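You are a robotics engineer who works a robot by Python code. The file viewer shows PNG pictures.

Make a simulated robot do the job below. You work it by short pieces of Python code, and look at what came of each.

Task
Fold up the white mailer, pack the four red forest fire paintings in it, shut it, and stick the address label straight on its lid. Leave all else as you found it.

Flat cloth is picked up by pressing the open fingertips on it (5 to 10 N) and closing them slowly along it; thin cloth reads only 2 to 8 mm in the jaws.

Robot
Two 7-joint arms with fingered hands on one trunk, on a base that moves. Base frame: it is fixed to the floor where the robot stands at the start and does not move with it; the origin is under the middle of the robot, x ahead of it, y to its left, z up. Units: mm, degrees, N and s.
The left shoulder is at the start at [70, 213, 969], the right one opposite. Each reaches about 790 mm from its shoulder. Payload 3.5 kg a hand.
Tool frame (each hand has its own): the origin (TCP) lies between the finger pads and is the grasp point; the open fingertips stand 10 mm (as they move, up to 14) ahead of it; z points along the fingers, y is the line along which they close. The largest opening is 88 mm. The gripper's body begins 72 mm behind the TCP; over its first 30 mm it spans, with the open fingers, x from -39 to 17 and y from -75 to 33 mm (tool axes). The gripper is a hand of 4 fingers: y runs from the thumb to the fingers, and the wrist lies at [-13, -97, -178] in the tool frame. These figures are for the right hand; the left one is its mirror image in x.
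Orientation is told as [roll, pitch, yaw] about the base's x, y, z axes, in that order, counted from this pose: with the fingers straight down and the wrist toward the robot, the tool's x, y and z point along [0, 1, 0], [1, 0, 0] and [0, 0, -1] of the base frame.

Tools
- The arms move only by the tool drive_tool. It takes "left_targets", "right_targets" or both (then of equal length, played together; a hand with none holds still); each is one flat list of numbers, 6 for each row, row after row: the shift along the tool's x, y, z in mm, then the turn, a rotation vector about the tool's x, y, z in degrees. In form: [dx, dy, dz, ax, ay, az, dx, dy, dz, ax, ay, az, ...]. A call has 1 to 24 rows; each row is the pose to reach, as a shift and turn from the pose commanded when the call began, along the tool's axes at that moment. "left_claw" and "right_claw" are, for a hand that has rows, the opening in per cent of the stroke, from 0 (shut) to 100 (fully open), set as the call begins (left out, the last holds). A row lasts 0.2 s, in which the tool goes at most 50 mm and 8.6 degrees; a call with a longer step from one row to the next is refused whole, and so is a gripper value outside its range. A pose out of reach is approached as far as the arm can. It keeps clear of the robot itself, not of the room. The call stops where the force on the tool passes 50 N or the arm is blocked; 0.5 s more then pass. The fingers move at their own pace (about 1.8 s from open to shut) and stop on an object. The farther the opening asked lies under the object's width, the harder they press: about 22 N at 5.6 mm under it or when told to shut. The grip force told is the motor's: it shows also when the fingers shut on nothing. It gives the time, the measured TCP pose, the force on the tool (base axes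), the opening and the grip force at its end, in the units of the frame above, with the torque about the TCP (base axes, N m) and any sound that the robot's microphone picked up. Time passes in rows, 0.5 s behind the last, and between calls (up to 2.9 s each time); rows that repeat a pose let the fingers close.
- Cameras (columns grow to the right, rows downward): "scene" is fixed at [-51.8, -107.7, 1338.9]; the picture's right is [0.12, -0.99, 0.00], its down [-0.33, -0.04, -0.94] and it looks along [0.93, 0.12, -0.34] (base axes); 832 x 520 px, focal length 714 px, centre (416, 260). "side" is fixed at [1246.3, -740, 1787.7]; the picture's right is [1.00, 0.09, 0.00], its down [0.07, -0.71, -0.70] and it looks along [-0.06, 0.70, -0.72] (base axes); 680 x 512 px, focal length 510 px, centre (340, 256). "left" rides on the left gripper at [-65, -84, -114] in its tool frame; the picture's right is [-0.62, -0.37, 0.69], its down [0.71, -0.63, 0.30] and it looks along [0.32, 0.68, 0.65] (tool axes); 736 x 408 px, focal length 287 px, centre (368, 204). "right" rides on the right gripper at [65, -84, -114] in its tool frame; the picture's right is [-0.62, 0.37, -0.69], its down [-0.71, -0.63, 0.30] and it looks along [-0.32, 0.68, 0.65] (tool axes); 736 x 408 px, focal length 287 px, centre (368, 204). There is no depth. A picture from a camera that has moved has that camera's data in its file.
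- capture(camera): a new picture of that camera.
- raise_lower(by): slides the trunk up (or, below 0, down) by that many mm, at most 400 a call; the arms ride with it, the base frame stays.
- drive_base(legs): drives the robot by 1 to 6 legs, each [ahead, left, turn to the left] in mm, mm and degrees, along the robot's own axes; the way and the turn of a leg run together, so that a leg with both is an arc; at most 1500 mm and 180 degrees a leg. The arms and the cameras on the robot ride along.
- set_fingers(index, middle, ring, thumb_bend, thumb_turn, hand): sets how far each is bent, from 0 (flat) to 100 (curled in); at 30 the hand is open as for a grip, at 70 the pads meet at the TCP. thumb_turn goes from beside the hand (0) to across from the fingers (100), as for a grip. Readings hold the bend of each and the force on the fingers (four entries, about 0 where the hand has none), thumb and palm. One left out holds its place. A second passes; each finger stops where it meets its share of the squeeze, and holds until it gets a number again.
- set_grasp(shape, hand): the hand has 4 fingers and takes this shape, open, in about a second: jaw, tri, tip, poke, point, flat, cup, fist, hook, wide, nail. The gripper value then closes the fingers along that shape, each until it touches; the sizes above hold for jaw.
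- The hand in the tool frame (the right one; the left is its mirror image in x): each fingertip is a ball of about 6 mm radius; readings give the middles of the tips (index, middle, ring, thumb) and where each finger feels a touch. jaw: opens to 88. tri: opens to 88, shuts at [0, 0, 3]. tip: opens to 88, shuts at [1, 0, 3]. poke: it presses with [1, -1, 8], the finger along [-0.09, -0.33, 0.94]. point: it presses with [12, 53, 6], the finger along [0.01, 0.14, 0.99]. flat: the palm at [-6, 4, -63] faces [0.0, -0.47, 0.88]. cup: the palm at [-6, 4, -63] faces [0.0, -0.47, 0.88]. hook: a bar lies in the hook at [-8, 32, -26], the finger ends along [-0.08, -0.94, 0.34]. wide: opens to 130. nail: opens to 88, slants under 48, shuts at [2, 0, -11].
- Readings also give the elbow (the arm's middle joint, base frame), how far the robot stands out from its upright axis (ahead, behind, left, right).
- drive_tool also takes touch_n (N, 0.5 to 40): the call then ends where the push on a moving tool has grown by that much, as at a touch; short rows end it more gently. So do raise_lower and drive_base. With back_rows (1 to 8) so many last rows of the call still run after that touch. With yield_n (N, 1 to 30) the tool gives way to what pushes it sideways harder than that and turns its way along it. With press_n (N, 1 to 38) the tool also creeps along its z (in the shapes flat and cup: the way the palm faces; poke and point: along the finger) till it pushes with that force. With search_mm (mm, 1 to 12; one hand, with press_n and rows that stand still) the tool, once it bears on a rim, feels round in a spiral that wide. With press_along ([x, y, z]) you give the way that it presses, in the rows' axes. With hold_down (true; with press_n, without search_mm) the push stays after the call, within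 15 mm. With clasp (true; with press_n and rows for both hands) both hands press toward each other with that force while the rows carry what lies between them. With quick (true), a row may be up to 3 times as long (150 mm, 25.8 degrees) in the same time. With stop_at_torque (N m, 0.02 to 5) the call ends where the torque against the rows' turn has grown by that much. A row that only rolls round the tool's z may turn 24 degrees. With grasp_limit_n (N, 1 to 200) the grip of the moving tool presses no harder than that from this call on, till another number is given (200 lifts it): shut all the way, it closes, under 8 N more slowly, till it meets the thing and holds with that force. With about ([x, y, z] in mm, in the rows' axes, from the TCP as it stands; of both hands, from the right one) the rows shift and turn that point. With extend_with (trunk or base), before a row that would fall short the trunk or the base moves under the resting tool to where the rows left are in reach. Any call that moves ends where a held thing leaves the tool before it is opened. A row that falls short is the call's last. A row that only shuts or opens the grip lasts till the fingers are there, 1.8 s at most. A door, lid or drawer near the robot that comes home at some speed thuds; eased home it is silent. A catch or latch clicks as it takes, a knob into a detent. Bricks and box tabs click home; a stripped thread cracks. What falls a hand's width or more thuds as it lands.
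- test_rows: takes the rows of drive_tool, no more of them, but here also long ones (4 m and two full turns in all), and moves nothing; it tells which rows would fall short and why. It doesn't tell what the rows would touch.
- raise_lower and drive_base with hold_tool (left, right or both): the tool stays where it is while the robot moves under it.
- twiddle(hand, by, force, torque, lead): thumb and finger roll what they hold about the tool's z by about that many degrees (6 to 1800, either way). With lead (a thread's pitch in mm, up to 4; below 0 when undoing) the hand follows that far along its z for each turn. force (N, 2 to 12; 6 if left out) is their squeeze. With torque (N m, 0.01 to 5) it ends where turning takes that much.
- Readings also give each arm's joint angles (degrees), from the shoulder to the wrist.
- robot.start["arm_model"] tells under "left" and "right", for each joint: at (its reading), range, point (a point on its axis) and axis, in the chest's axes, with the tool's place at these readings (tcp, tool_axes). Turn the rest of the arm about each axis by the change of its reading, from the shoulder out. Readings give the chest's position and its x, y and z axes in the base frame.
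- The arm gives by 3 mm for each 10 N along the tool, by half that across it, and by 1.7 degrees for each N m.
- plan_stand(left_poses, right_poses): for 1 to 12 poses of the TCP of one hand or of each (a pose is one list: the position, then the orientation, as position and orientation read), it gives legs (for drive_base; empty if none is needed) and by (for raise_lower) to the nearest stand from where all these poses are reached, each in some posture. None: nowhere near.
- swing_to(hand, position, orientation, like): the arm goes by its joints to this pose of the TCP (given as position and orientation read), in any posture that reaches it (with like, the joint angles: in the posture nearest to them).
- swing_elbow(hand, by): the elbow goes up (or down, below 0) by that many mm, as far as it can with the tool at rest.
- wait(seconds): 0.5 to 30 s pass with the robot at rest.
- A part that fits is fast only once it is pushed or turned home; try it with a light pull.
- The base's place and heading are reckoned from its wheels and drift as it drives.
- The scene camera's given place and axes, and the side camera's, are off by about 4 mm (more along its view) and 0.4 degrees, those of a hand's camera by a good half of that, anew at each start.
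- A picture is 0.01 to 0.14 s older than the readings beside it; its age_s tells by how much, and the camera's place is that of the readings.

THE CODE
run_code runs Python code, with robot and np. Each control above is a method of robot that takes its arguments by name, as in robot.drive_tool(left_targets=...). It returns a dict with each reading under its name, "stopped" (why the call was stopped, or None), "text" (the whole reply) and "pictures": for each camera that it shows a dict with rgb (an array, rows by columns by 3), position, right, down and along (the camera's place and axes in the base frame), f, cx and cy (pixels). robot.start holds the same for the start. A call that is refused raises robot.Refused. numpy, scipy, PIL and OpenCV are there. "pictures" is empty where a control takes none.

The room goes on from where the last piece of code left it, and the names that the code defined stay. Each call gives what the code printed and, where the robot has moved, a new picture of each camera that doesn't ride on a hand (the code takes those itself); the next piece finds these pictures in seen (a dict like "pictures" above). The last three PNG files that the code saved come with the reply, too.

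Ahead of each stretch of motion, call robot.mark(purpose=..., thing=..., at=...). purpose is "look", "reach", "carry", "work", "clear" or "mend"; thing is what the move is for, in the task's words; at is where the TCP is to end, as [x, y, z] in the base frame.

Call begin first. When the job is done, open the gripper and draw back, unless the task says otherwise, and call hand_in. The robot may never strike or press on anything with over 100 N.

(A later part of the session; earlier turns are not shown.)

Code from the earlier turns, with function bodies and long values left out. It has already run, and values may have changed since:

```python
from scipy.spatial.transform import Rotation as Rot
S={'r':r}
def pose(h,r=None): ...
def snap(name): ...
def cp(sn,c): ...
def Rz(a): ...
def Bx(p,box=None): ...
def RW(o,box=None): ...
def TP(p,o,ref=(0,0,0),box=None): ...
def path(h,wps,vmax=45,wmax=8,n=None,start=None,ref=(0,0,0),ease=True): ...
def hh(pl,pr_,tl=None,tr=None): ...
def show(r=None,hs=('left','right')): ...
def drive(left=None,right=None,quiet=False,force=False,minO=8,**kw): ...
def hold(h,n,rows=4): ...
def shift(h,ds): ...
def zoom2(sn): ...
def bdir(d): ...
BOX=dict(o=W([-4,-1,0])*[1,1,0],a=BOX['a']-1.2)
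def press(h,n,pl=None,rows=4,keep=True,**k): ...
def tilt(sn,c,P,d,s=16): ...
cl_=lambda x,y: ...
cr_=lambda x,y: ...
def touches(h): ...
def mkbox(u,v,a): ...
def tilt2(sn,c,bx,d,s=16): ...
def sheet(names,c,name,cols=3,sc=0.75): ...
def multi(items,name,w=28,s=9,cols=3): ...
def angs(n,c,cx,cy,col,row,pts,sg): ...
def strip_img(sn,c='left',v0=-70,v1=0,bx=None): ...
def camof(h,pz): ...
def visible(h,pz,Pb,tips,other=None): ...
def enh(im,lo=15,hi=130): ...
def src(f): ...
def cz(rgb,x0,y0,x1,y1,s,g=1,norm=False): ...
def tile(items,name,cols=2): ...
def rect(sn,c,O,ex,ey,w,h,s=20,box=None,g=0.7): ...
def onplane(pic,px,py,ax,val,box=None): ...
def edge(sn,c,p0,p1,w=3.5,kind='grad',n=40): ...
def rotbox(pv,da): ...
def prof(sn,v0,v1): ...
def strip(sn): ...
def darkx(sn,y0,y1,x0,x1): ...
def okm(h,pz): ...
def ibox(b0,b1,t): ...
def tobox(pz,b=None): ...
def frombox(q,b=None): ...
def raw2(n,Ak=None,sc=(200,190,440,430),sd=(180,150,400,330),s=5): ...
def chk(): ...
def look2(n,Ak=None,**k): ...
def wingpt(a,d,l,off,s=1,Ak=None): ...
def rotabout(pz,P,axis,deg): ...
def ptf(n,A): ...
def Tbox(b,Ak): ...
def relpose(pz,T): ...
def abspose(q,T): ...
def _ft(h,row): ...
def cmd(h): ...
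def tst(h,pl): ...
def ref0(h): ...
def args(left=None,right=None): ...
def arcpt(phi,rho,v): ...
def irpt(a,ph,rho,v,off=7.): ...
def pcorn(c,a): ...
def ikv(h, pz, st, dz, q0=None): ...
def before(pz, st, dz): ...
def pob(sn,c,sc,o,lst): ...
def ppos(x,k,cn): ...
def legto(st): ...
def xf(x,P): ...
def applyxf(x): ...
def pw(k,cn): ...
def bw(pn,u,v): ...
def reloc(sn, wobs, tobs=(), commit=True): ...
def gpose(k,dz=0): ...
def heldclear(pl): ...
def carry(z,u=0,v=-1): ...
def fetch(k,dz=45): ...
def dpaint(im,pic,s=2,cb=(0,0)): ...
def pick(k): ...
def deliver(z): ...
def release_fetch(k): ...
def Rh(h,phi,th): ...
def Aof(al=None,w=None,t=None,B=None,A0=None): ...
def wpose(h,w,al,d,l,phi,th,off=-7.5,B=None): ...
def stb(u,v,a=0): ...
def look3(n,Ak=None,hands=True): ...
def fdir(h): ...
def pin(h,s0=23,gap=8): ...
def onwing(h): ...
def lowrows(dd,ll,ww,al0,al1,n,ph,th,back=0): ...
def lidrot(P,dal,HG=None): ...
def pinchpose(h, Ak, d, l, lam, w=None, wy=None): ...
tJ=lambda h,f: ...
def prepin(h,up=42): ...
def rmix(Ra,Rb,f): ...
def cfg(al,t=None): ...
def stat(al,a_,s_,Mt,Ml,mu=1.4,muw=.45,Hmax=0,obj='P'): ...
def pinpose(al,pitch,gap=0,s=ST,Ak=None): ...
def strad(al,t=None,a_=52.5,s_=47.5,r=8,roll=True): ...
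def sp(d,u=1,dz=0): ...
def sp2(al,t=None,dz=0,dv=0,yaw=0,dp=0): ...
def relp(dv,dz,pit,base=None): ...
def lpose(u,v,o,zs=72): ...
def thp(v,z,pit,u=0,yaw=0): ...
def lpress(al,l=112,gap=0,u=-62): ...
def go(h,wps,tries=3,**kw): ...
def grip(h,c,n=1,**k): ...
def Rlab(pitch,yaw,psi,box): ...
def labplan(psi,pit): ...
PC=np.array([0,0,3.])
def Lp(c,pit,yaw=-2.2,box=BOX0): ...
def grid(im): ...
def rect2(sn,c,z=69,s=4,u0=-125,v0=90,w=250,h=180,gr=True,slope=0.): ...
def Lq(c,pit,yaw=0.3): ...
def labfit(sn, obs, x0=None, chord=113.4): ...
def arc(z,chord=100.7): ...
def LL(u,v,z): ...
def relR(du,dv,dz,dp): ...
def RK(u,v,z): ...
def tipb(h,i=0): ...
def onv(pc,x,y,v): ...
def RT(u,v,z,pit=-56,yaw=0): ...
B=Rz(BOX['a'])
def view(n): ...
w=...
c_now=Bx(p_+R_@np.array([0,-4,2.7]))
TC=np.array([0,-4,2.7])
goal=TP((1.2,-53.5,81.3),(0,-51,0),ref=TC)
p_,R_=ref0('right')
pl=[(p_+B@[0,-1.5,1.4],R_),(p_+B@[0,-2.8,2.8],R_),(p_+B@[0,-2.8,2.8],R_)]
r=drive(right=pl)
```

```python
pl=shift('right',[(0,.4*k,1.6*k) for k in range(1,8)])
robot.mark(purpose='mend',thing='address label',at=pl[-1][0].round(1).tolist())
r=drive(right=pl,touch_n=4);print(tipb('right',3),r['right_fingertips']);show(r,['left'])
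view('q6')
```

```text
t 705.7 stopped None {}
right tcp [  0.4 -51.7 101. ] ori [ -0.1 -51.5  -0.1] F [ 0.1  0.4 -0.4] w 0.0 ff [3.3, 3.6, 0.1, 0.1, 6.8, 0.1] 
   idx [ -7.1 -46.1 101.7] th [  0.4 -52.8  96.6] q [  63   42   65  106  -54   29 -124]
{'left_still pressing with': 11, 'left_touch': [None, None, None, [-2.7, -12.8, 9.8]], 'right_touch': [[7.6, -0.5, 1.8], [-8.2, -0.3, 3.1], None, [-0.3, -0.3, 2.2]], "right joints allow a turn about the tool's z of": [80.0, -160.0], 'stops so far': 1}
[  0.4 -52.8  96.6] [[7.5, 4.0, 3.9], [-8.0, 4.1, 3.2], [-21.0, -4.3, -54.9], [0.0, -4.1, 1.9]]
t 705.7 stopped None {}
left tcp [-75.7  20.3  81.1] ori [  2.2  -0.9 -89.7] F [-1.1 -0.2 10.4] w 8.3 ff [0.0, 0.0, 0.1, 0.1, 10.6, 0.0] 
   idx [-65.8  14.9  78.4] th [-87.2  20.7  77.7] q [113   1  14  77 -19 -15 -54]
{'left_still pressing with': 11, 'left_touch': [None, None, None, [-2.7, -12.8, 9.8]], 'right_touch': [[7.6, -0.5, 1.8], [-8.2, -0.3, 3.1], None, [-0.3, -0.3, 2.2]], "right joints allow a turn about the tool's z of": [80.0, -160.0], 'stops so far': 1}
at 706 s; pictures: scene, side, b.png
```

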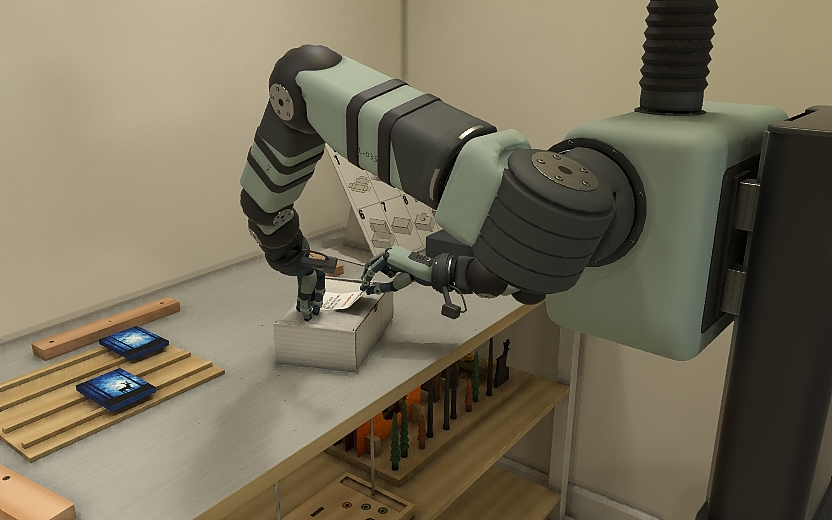

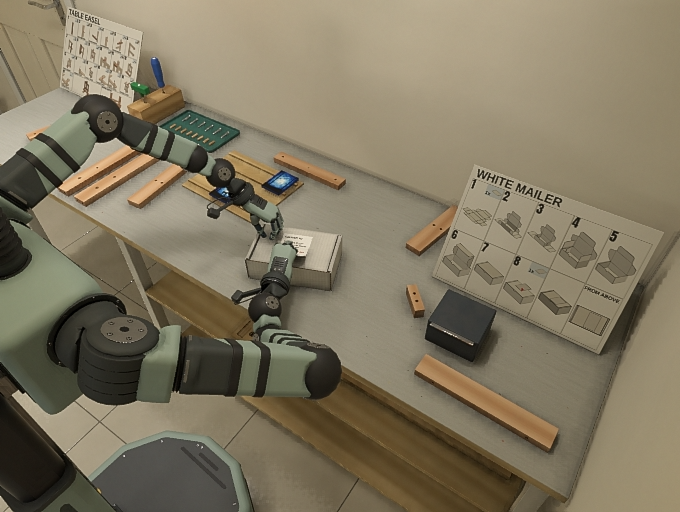

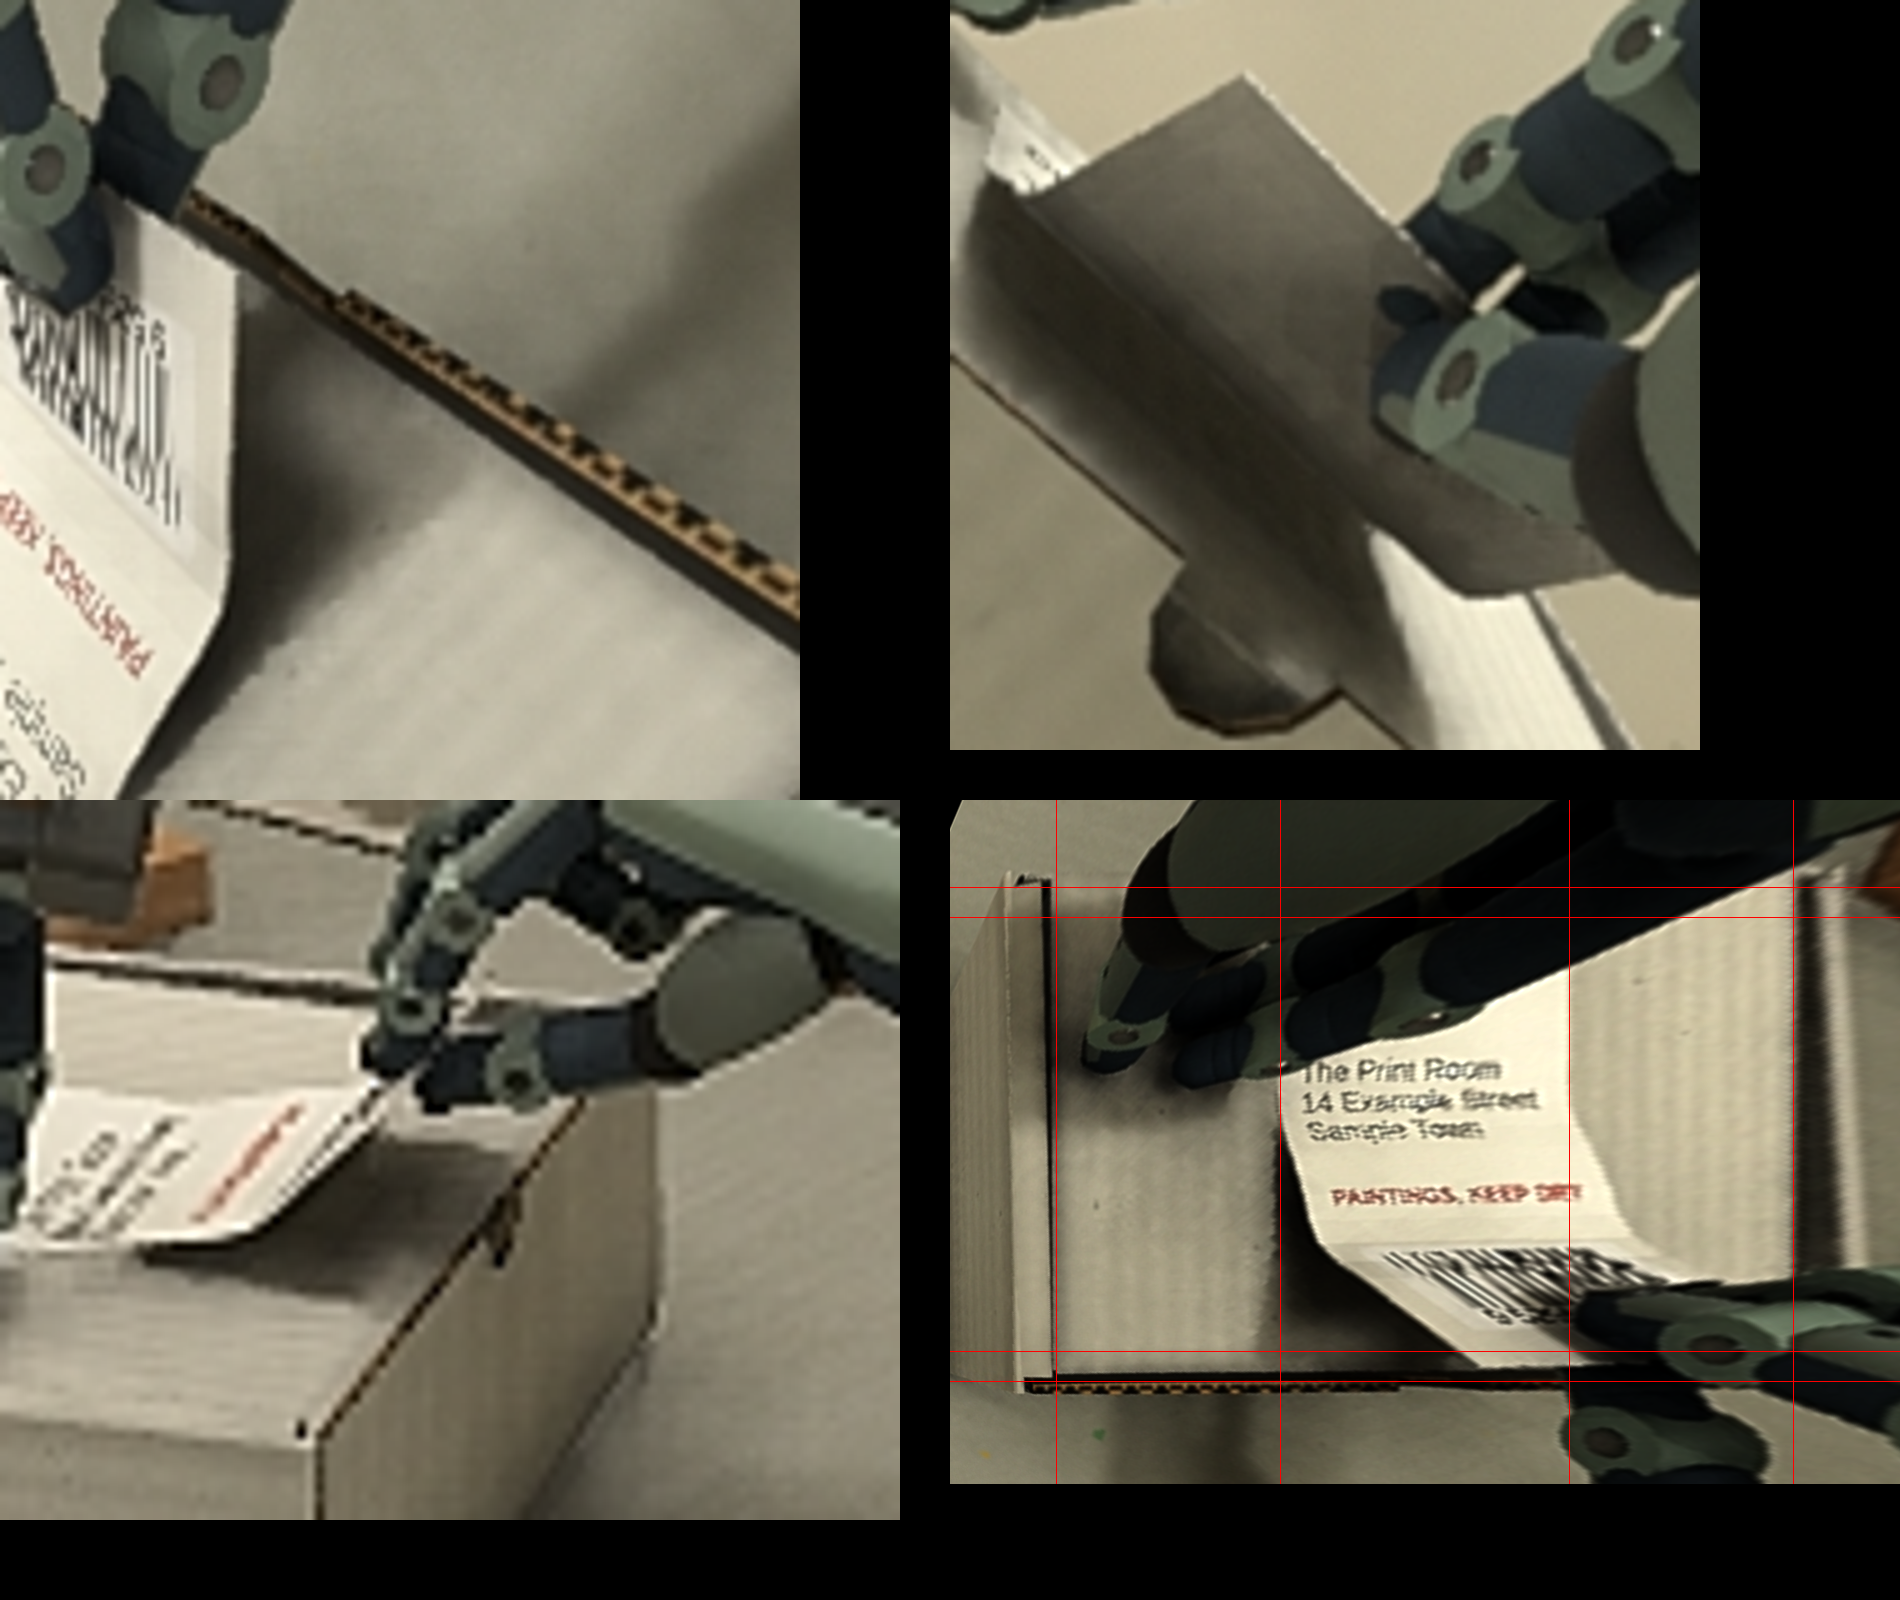

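```python
pl=shift('right',[(0,.6*k,2.4*k) for k in range(1,11)])
robot.mark(purpose='mend',thing='address label',at=pl[-1][0].round(1).tolist())
r=drive(right=pl,touch_n=5);print(tipb('right',3),r['right_fingertips']);show(r,['left'])
def view(n):
    snap(n);tile([cz(cp(n,'left')['rgb'],320,30,520,230,4),cz(cp(n,'right')['rgb'],170,160,400,360,4),cz(cp(n,'scene')['rgb'],300,250,410,340,8),rect2(n,'side',71.5,s=3.8,slope=.03)],'b.png')
view('q7')
```

```text
t 708.2 stopped None {}
right tcp [  1.4 -45.2 123.3] ori [ -0.3 -51.3  -0. ] F [-1.3  2.5 -3.6] w 0.0 ff [3.1, 3.0, 0.0, 0.0, 6.2, 0.0] 
   idx [ -6.1 -39.7 123.9] th [  1.4 -46.4 118.3] q [  67   43   66  109  -51   31 -123]
{'left_still pressing with': 11, 'left_touch': [[-8.5, 10.7, 10.4], None, None, [-4.0, -11.3, 8.3]], 'right_touch': [[6.8, 0.3, 2.5], [-7.2, 0.0, 2.8], None, [0.0, -0.7, 2.6]], "right joints allow a turn about the tool's z of": [80.0, -160.0], 'stops so far': 1}
[  1.4 -46.4 118.3] [[7.5, 4.0, 3.9], [-8.0, 4.1, 3.2], [-21.0, -4.3, -54.9], [0.0, -4.6, 2.2]]
t 708.2 stopped None {}
left tcp [-75.2  20.3  79.4] ori [  2.1  -1.  -89.7] F [-0.3 -1.5 10.2] w 10.6 ff [0.5, 0.0, 0.0, 0.0, 10.0, 0.0] 
   idx [-65.3  14.8  76.7] th [-84.5  20.   76.9] q [113   1  14  77 -19 -15 -54]
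{'left_still pressing with': 11, 'left_touch': [[-8.5, 10.7, 10.4], None, None, [-4.0, -11.3, 8.3]], 'right_touch': [[6.8, 0.3, 2.5], [-7.2, 0.0, 2.8], None, [0.0, -0.7, 2.6]], "right joints allow a turn about the tool's z of": [80.0, -160.0], 'stops so far': 1}
at 708 s; pictures: scene, side, b.png
```

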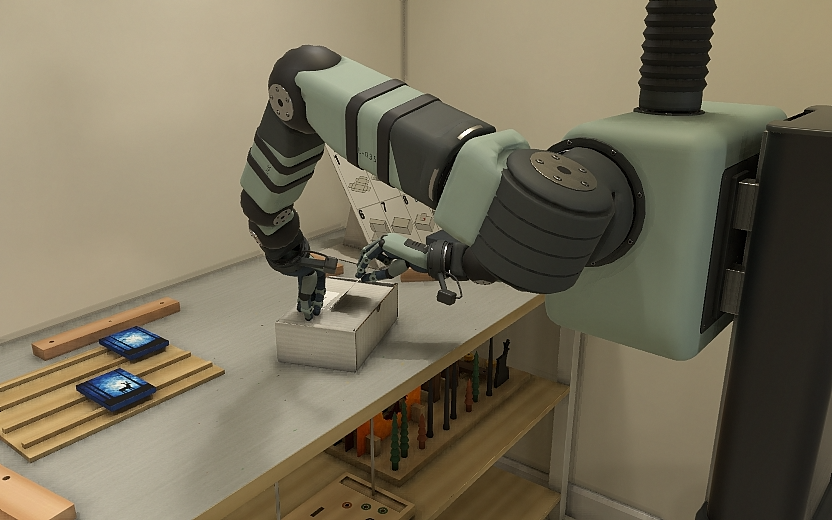

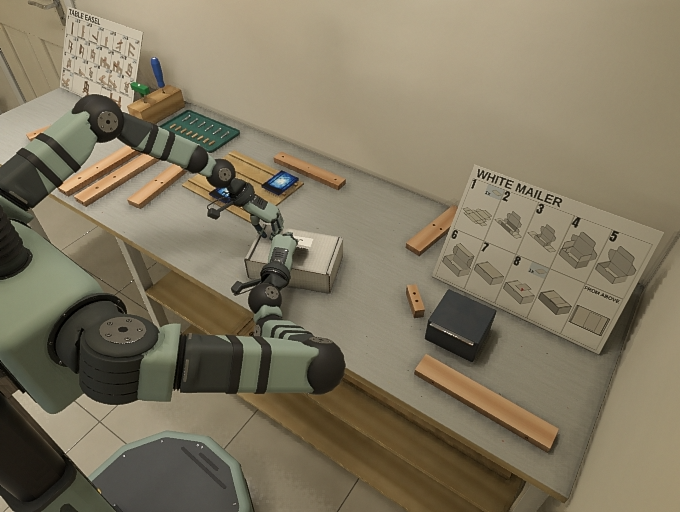

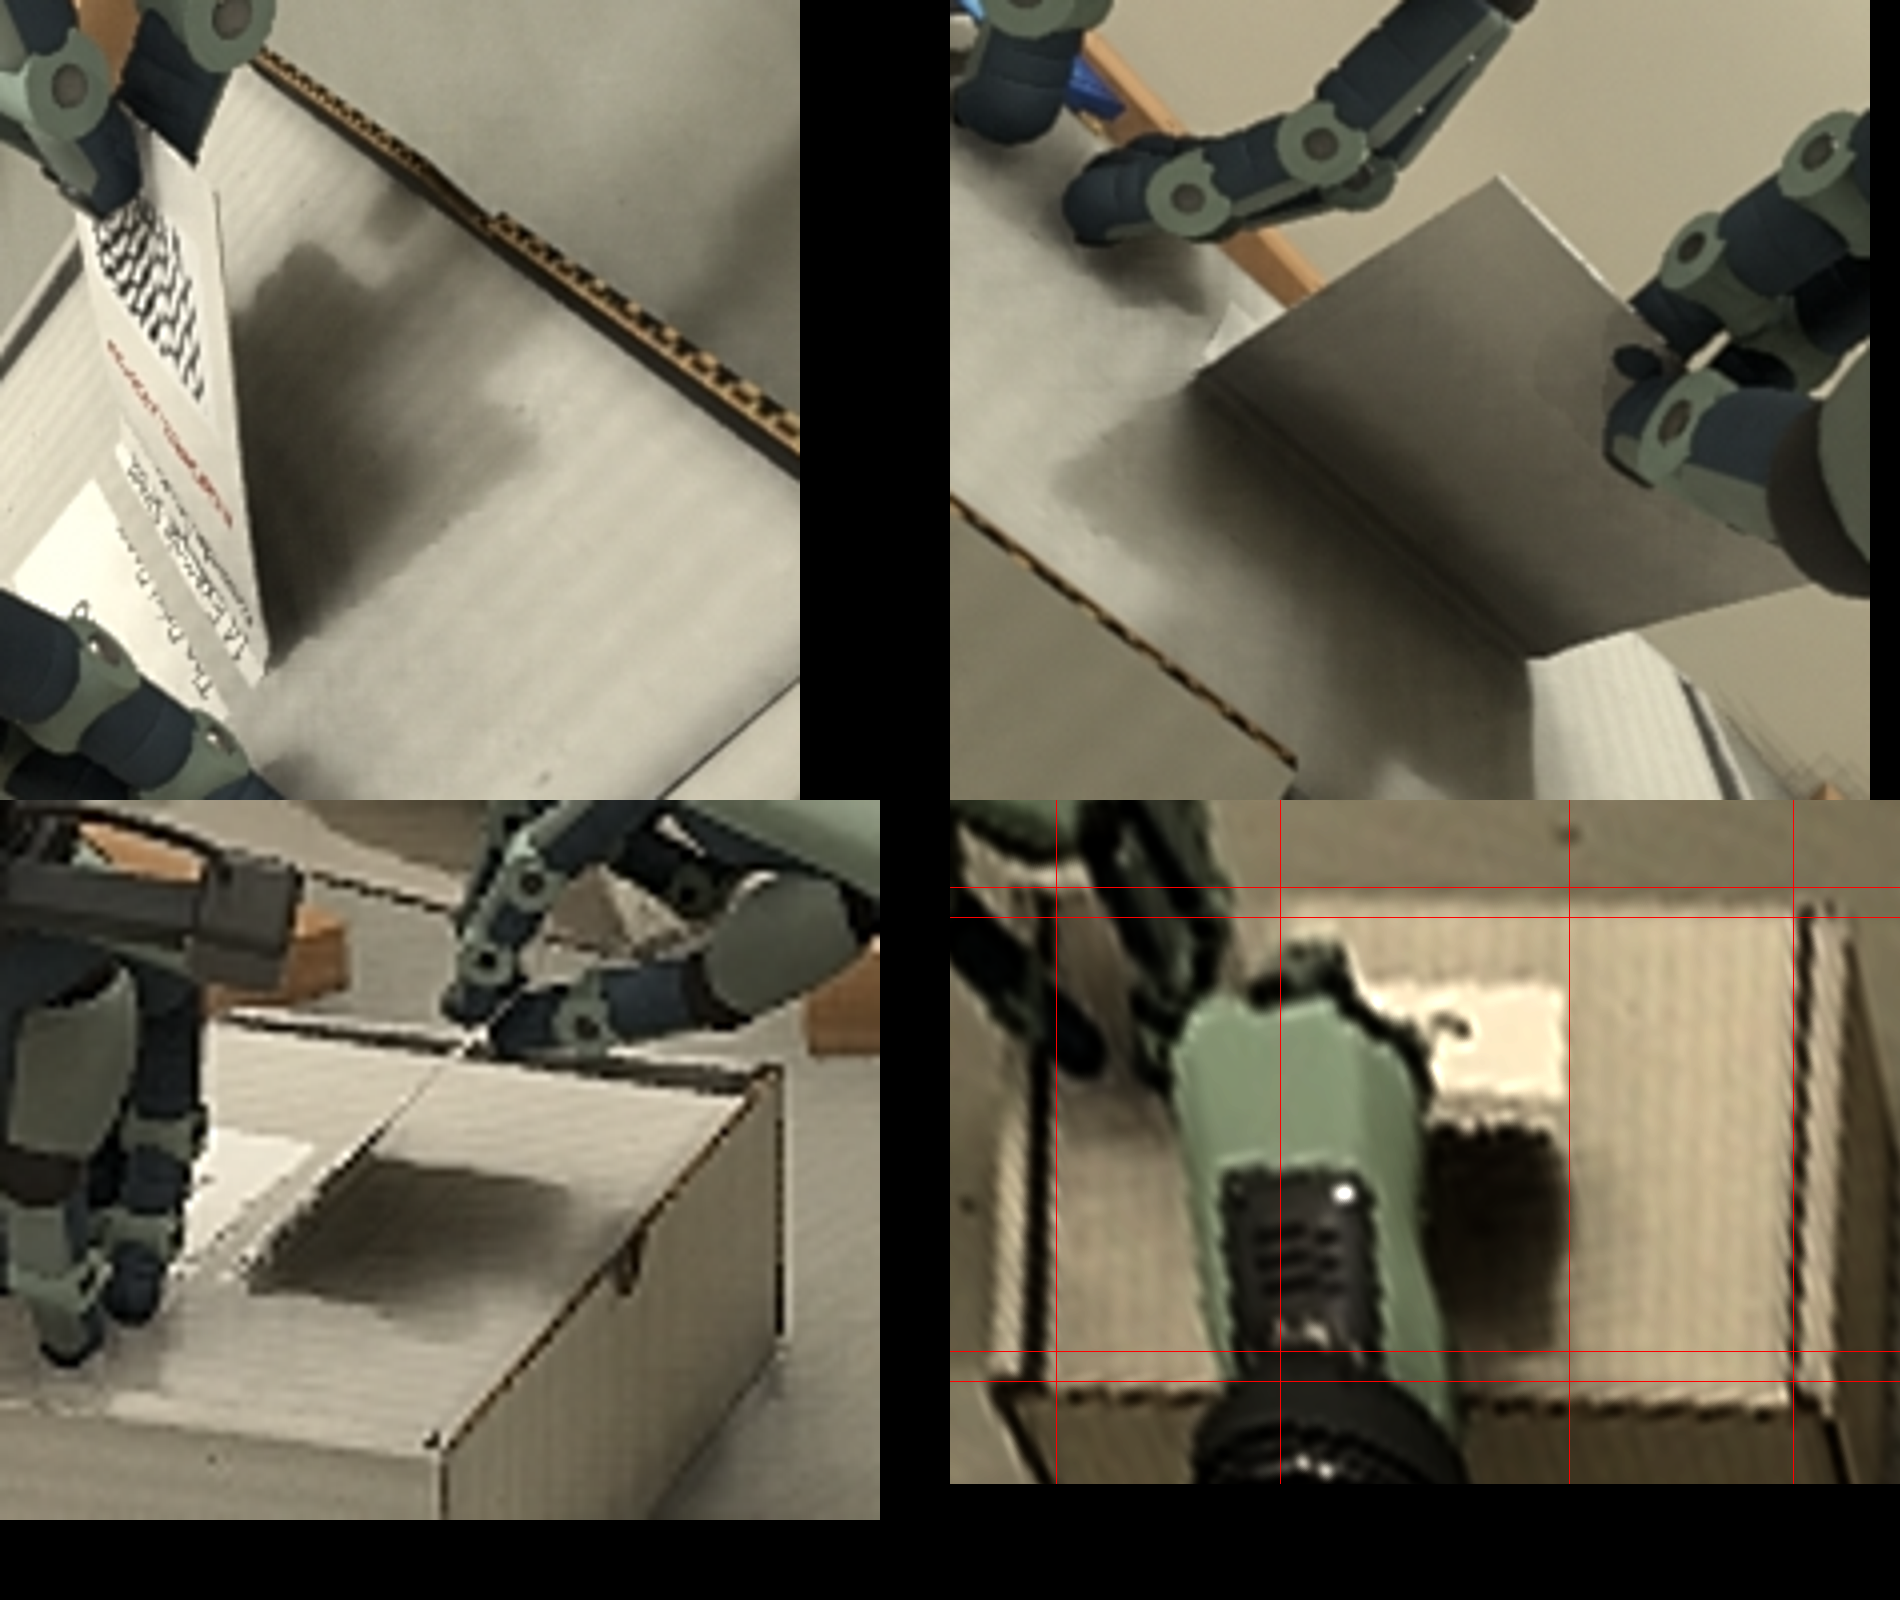

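```python
def LP(v,z,pit,u=1.2,yaw=0): return TP((u,v,z),(0,pit,yaw),ref=PC)
w=[LP(-39.5,120,-49),LP(-33,123.5,-42),LP(-27,127,-35)]
pl=path('right',w,start=ref0('right'),n=5)
robot.mark(purpose='mend',thing='address label',at=pl[-1][0].round(1).tolist())
r=drive(right=pl);print(Bx(pose('right')[0]+pose('right')[1]@PC),r['right_fingertips']);show(r,['left'])
view('q8');tile([rect2('q8','left',71.5,s=3.8,slope=.03),rect2('q8','right',71.5,s=3.8,slope=.03),rect2('q8','scene',71.5,s=3.8,slope=.03)],'c.png')
```

```text
t 709.7 stopped None {}
right tcp [  2.1 -29.1 128.7] ori [ -0.2 -35.1   0.1] F [-0.2 -0.4  0.9] w 0.0 ff [3.7, 4.8, 0.0, 0.1, 7.8, 0.0] 
   idx [ -5.4 -23.5 127.7] th [  2.1 -31.6 124.2] q [ 79  44  72 111 -12  41 -97]
{'left_still pressing with': 11, 'left_touch': [None, None, None, [-2.6, -13.1, 10.1]], 'right_touch': [[7.0, 0.8, 3.4], [-8.0, 1.3, 4.4], None, [-0.2, -0.8, 0.8]], "right joints allow a turn about the tool's z of": [110.0, -170.0], 'stops so far': 1}
[  2.1 -27.3 126.2] [[7.5, 4.0, 3.9], [-8.0, 4.1, 3.2], [-21.0, -4.3, -54.9], [0.0, -4.6, 2.2]]
t 709.7 stopped None {}
left tcp [-73.9  20.6  81.1] ori [  2.1  -1.  -89.7] F [ 1.8 -1.2 10. ] w 10.3 ff [0.1, 0.0, 0.0, 0.1, 10.0, 0.0] 
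   idx [-63.9  15.2  78.4] th [-83.6  20.5  78.3] q [113   1  14  77 -19 -15 -54]
{'left_still pressing with': 11, 'left_touch': [None, None, None, [-2.6, -13.1, 10.1]], 'right_touch': [[7.0, 0.8, 3.4], [-8.0, 1.3, 4.4], None, [-0.2, -0.8, 0.8]], "right joints allow a turn about the tool's z of": [110.0, -170.0], 'stops so far': 1}
at 710 s; pictures: scene, side, b.png, c.png
```

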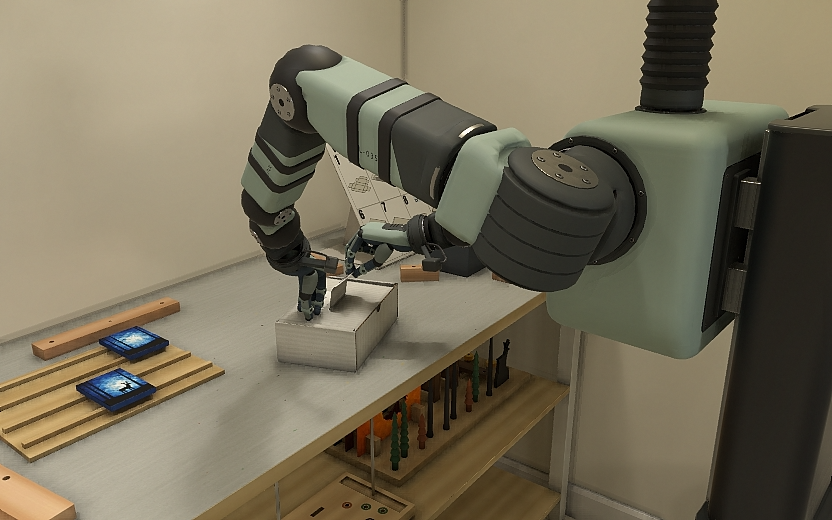

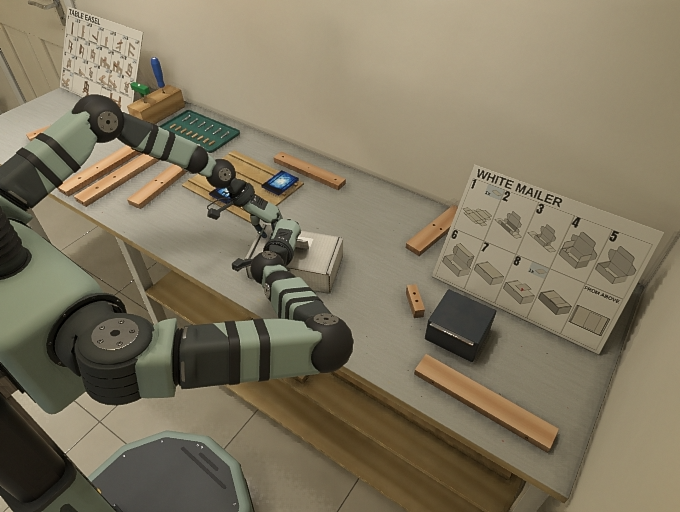

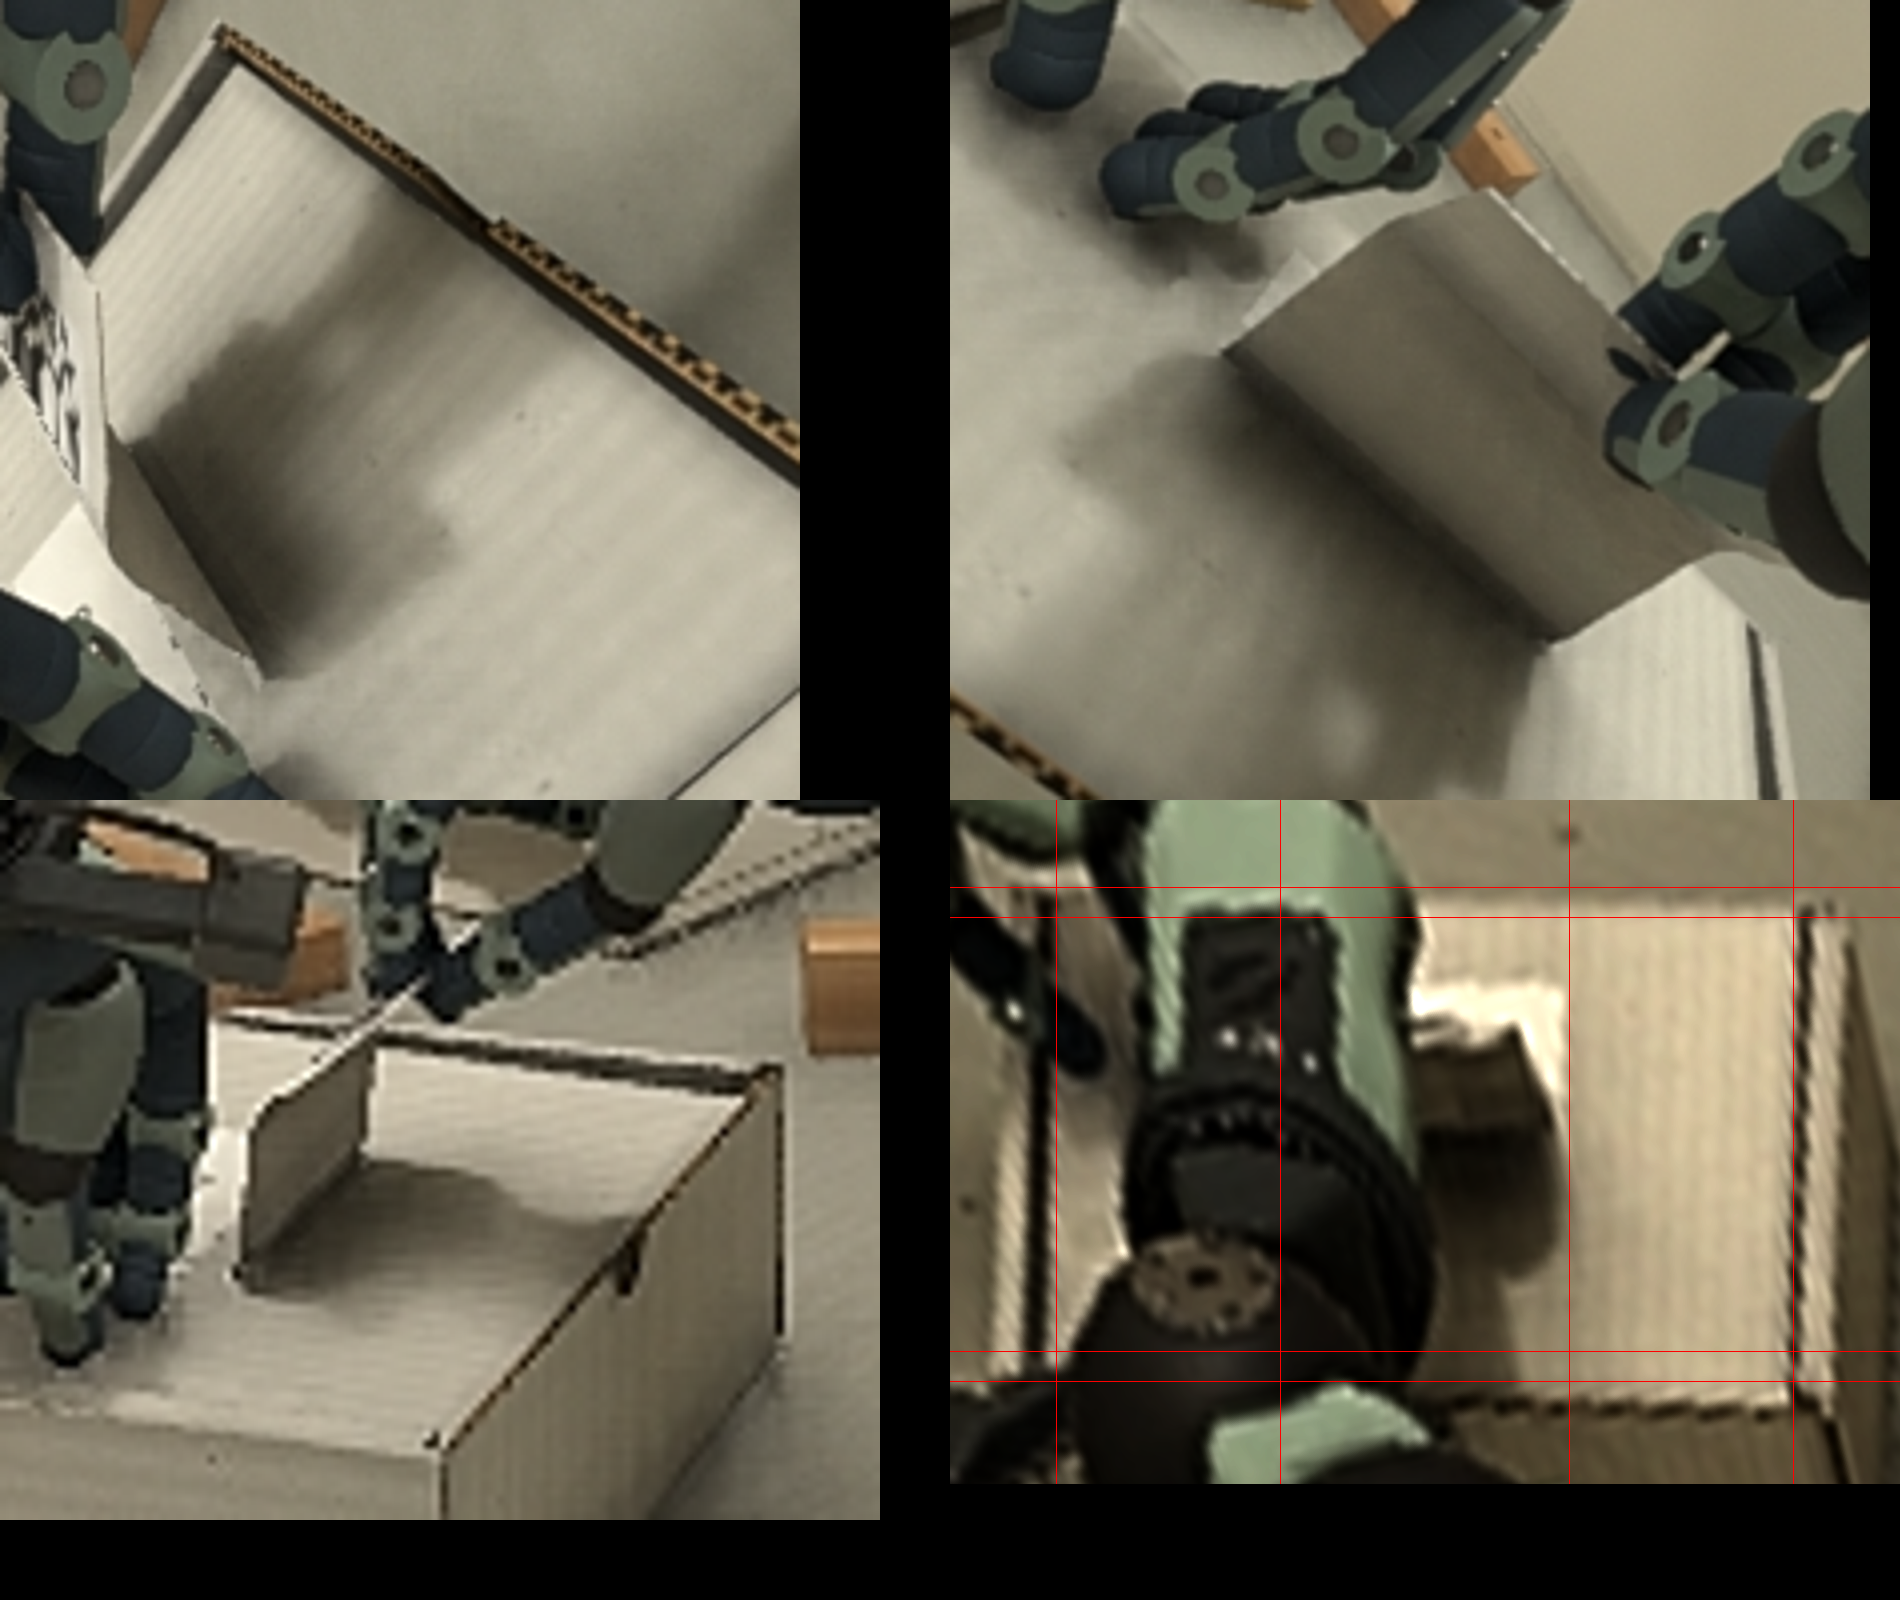

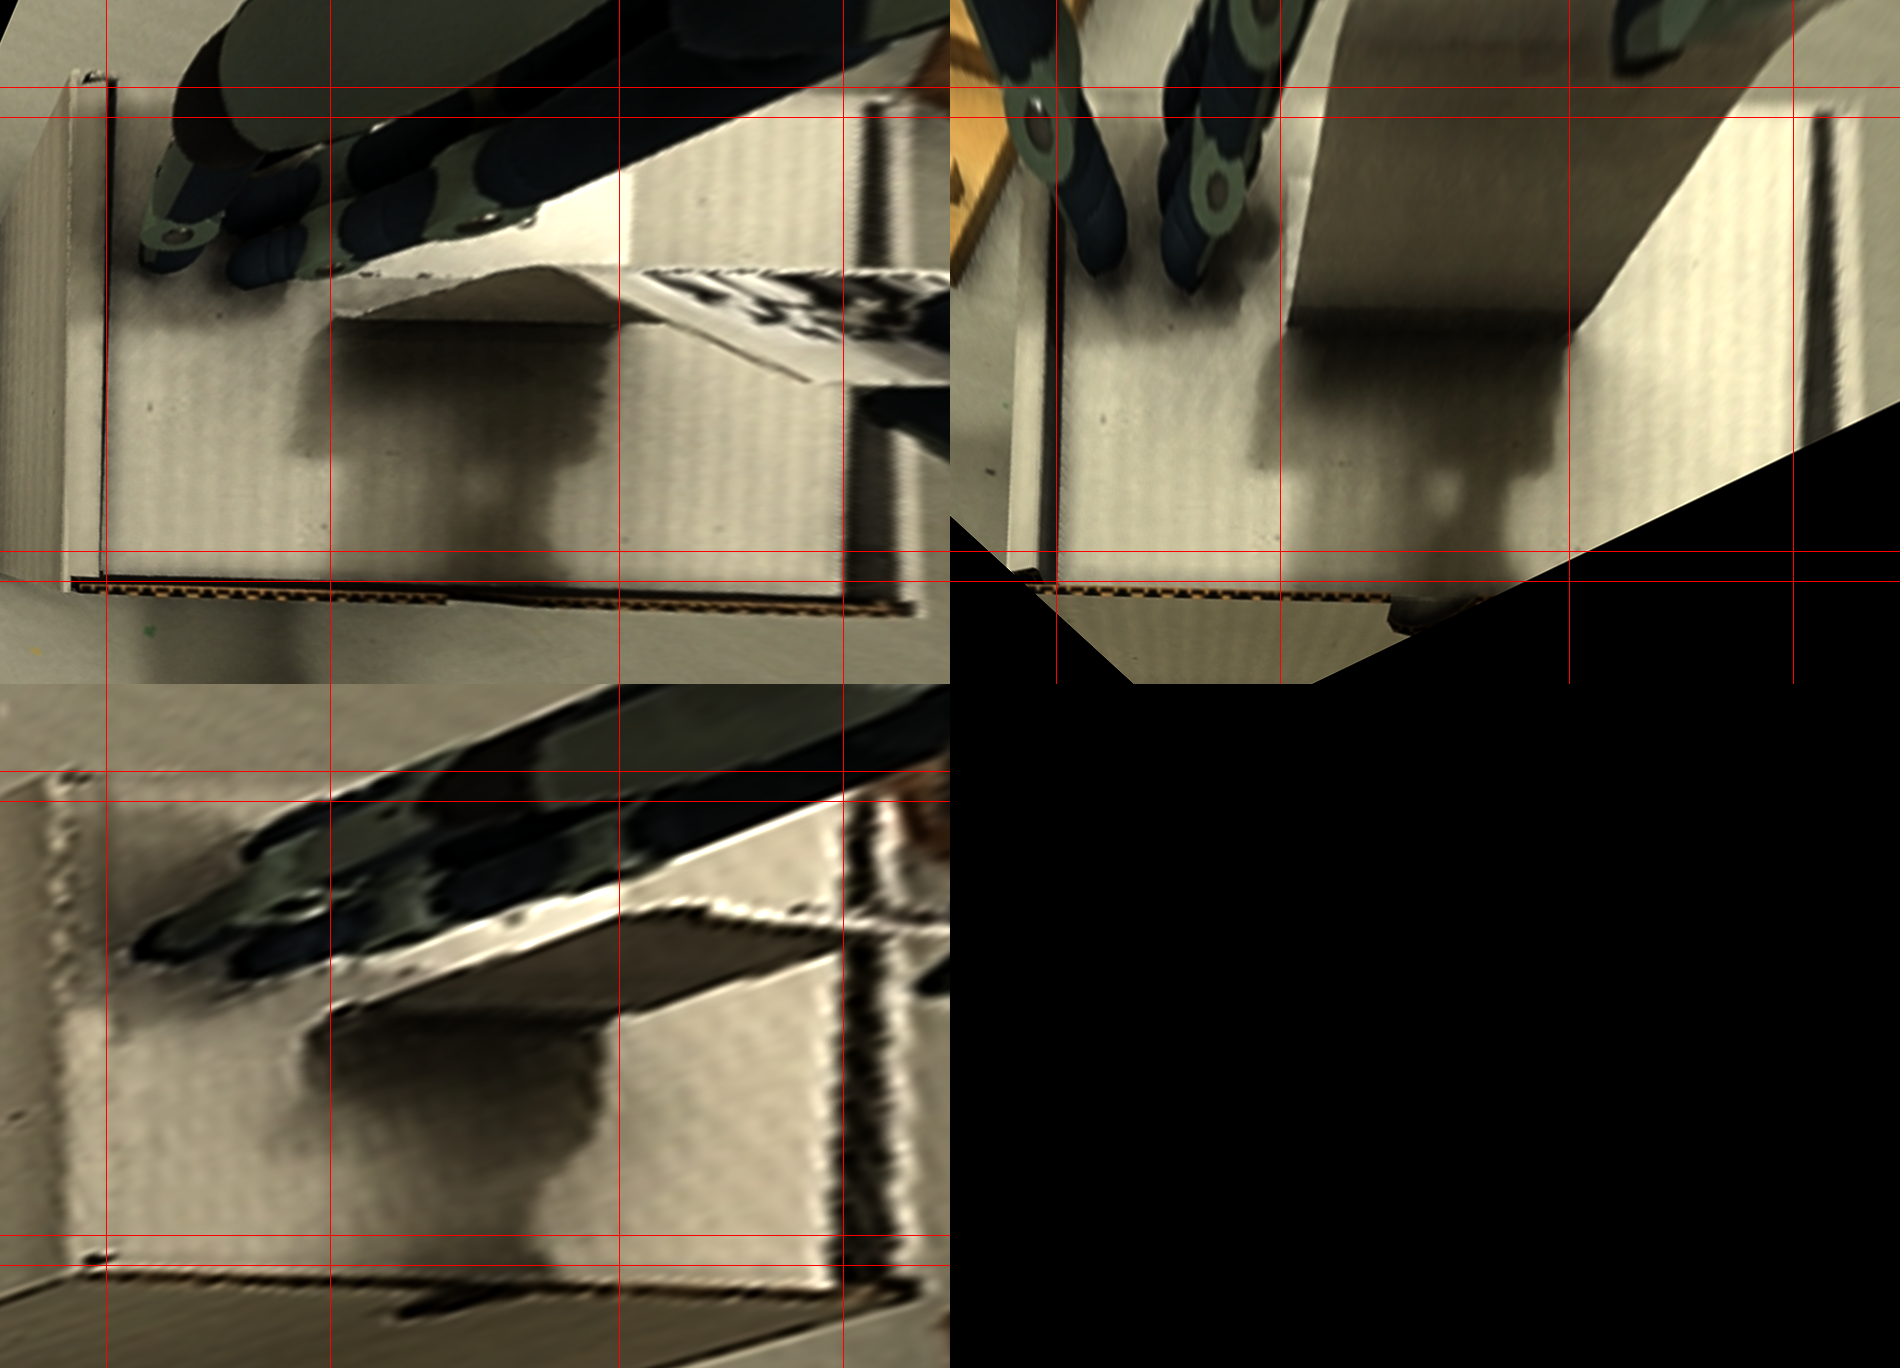

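```python
BOX.update(mkbox(-56.7,67.9,16.15));B=Rz(BOX['a'])
RL=B@Rot.from_euler('x',1.7,degrees=True).as_matrix()@B.T@RW((0,-2,-88))
w=[LL(-75,24,88),LL(-62,52,93),LL(-20,58,92),LL(11,57.5,84.5)]
pl_=path('left',w,start=ref0('left'),vmax=20)
print(len(pl_),hh(pl_,[pose('right')]))
robot.mark(purpose='mend',thing='white mailer (hold it for peeling the label)',at=pl_[-1][0].round(1).tolist())
r=drive(left=pl_)
hold('left',16,rows=6);show(S['r'],['right']);print(Bx(pose('right')[0]+pose('right')[1]@PC))
view('q9')
```

```text
8 [(46, 'idx', 'idxT'), (52, 'idx', 'idxT'), (62, 'idx', 'idxT'), (60, 'idx', 'idxT'), (60, 'idx', 'idxT'), (61, 'idx', 'midT'), (61, 'th', 'idx'), (56, 'cam', 'idx')]
t 712.3 stopped None {}
left tcp [11.1 57.7 83.8] ori [  1.7  -1.8 -88. ] F [ 0.6  0.6 -0.2] w 10.3 ff [0.0, 0.0, 0.0, 0.0, 0.0, 0.0] 
   idx [21.3 52.5 81.3] th [-0.7 56.8 81.2] q [ 97  -7  20  38 -15 -34 -47]
{'right_touch': [[7.1, 1.2, 4.9], [-7.4, 0.7, 3.1], None, [0.5, -1.5, 1.2]], "left joints allow a turn about the tool's z of": [10.0, -70.0], 'stops so far': 1}
t 713.8 stopped None {}
left tcp [11.3 58.5 82.9] ori [  2.   -1.9 -87.9] F [-4.1 -2.  17.6] w 7.0 ff [0.1, 0.1, 0.0, 0.1, 18.1, 0.0] 
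   idx [21.5 53.3 80.4] th [-0.6 57.7 79.4] q [ 95  -8  20  35 -15 -35 -48]
{'left_mean force': [-2.99, -0.52, 12.67], 'left_still pressing with': 16, 'left_touch': [None, None, None, [-3.0, -13.4, 9.9]], 'right_mean force': [0.91, -0.37, 1.42], 'right_touch': [[7.2, -0.1, 3.9], [-7.4, -0.4, 3.6], None, [-1.1, -0.8, 1.2]], "left joints allow a turn about the tool's z of": [0.0, -60.0], 'stops so far': 1}
t 713.8 stopped None {}
right tcp [  0.9 -26.5 129.8] ori [ -0.1 -35.3   1.9] F [ 0.8 -0.4  0.9] w 0.0 ff [3.7, 4.0, 0.1, 0.1, 7.5, 0.0] 
   idx [ -6.7 -21.2 128.9] th [  2.3 -29.3 125. ] q [ 79  44  72 111 -12  41 -97]
{'left_mean force': [-2.99, -0.52, 12.67], 'left_still pressing with': 16, 'left_touch': [None, None, None, [-3.0, -13.4, 9.9]], 'right_mean force': [0.91, -0.37, 1.42], 'right_touch': [[7.2, -0.1, 3.9], [-7.4, -0.4, 3.6], None, [-1.1, -0.8, 1.2]], "left joints allow a turn about the tool's z of": [0.0, -60.0], 'stops so far': 1}
[  0.9 -24.7 127.3]
at 714 s; pictures: scene, side, b.png
```

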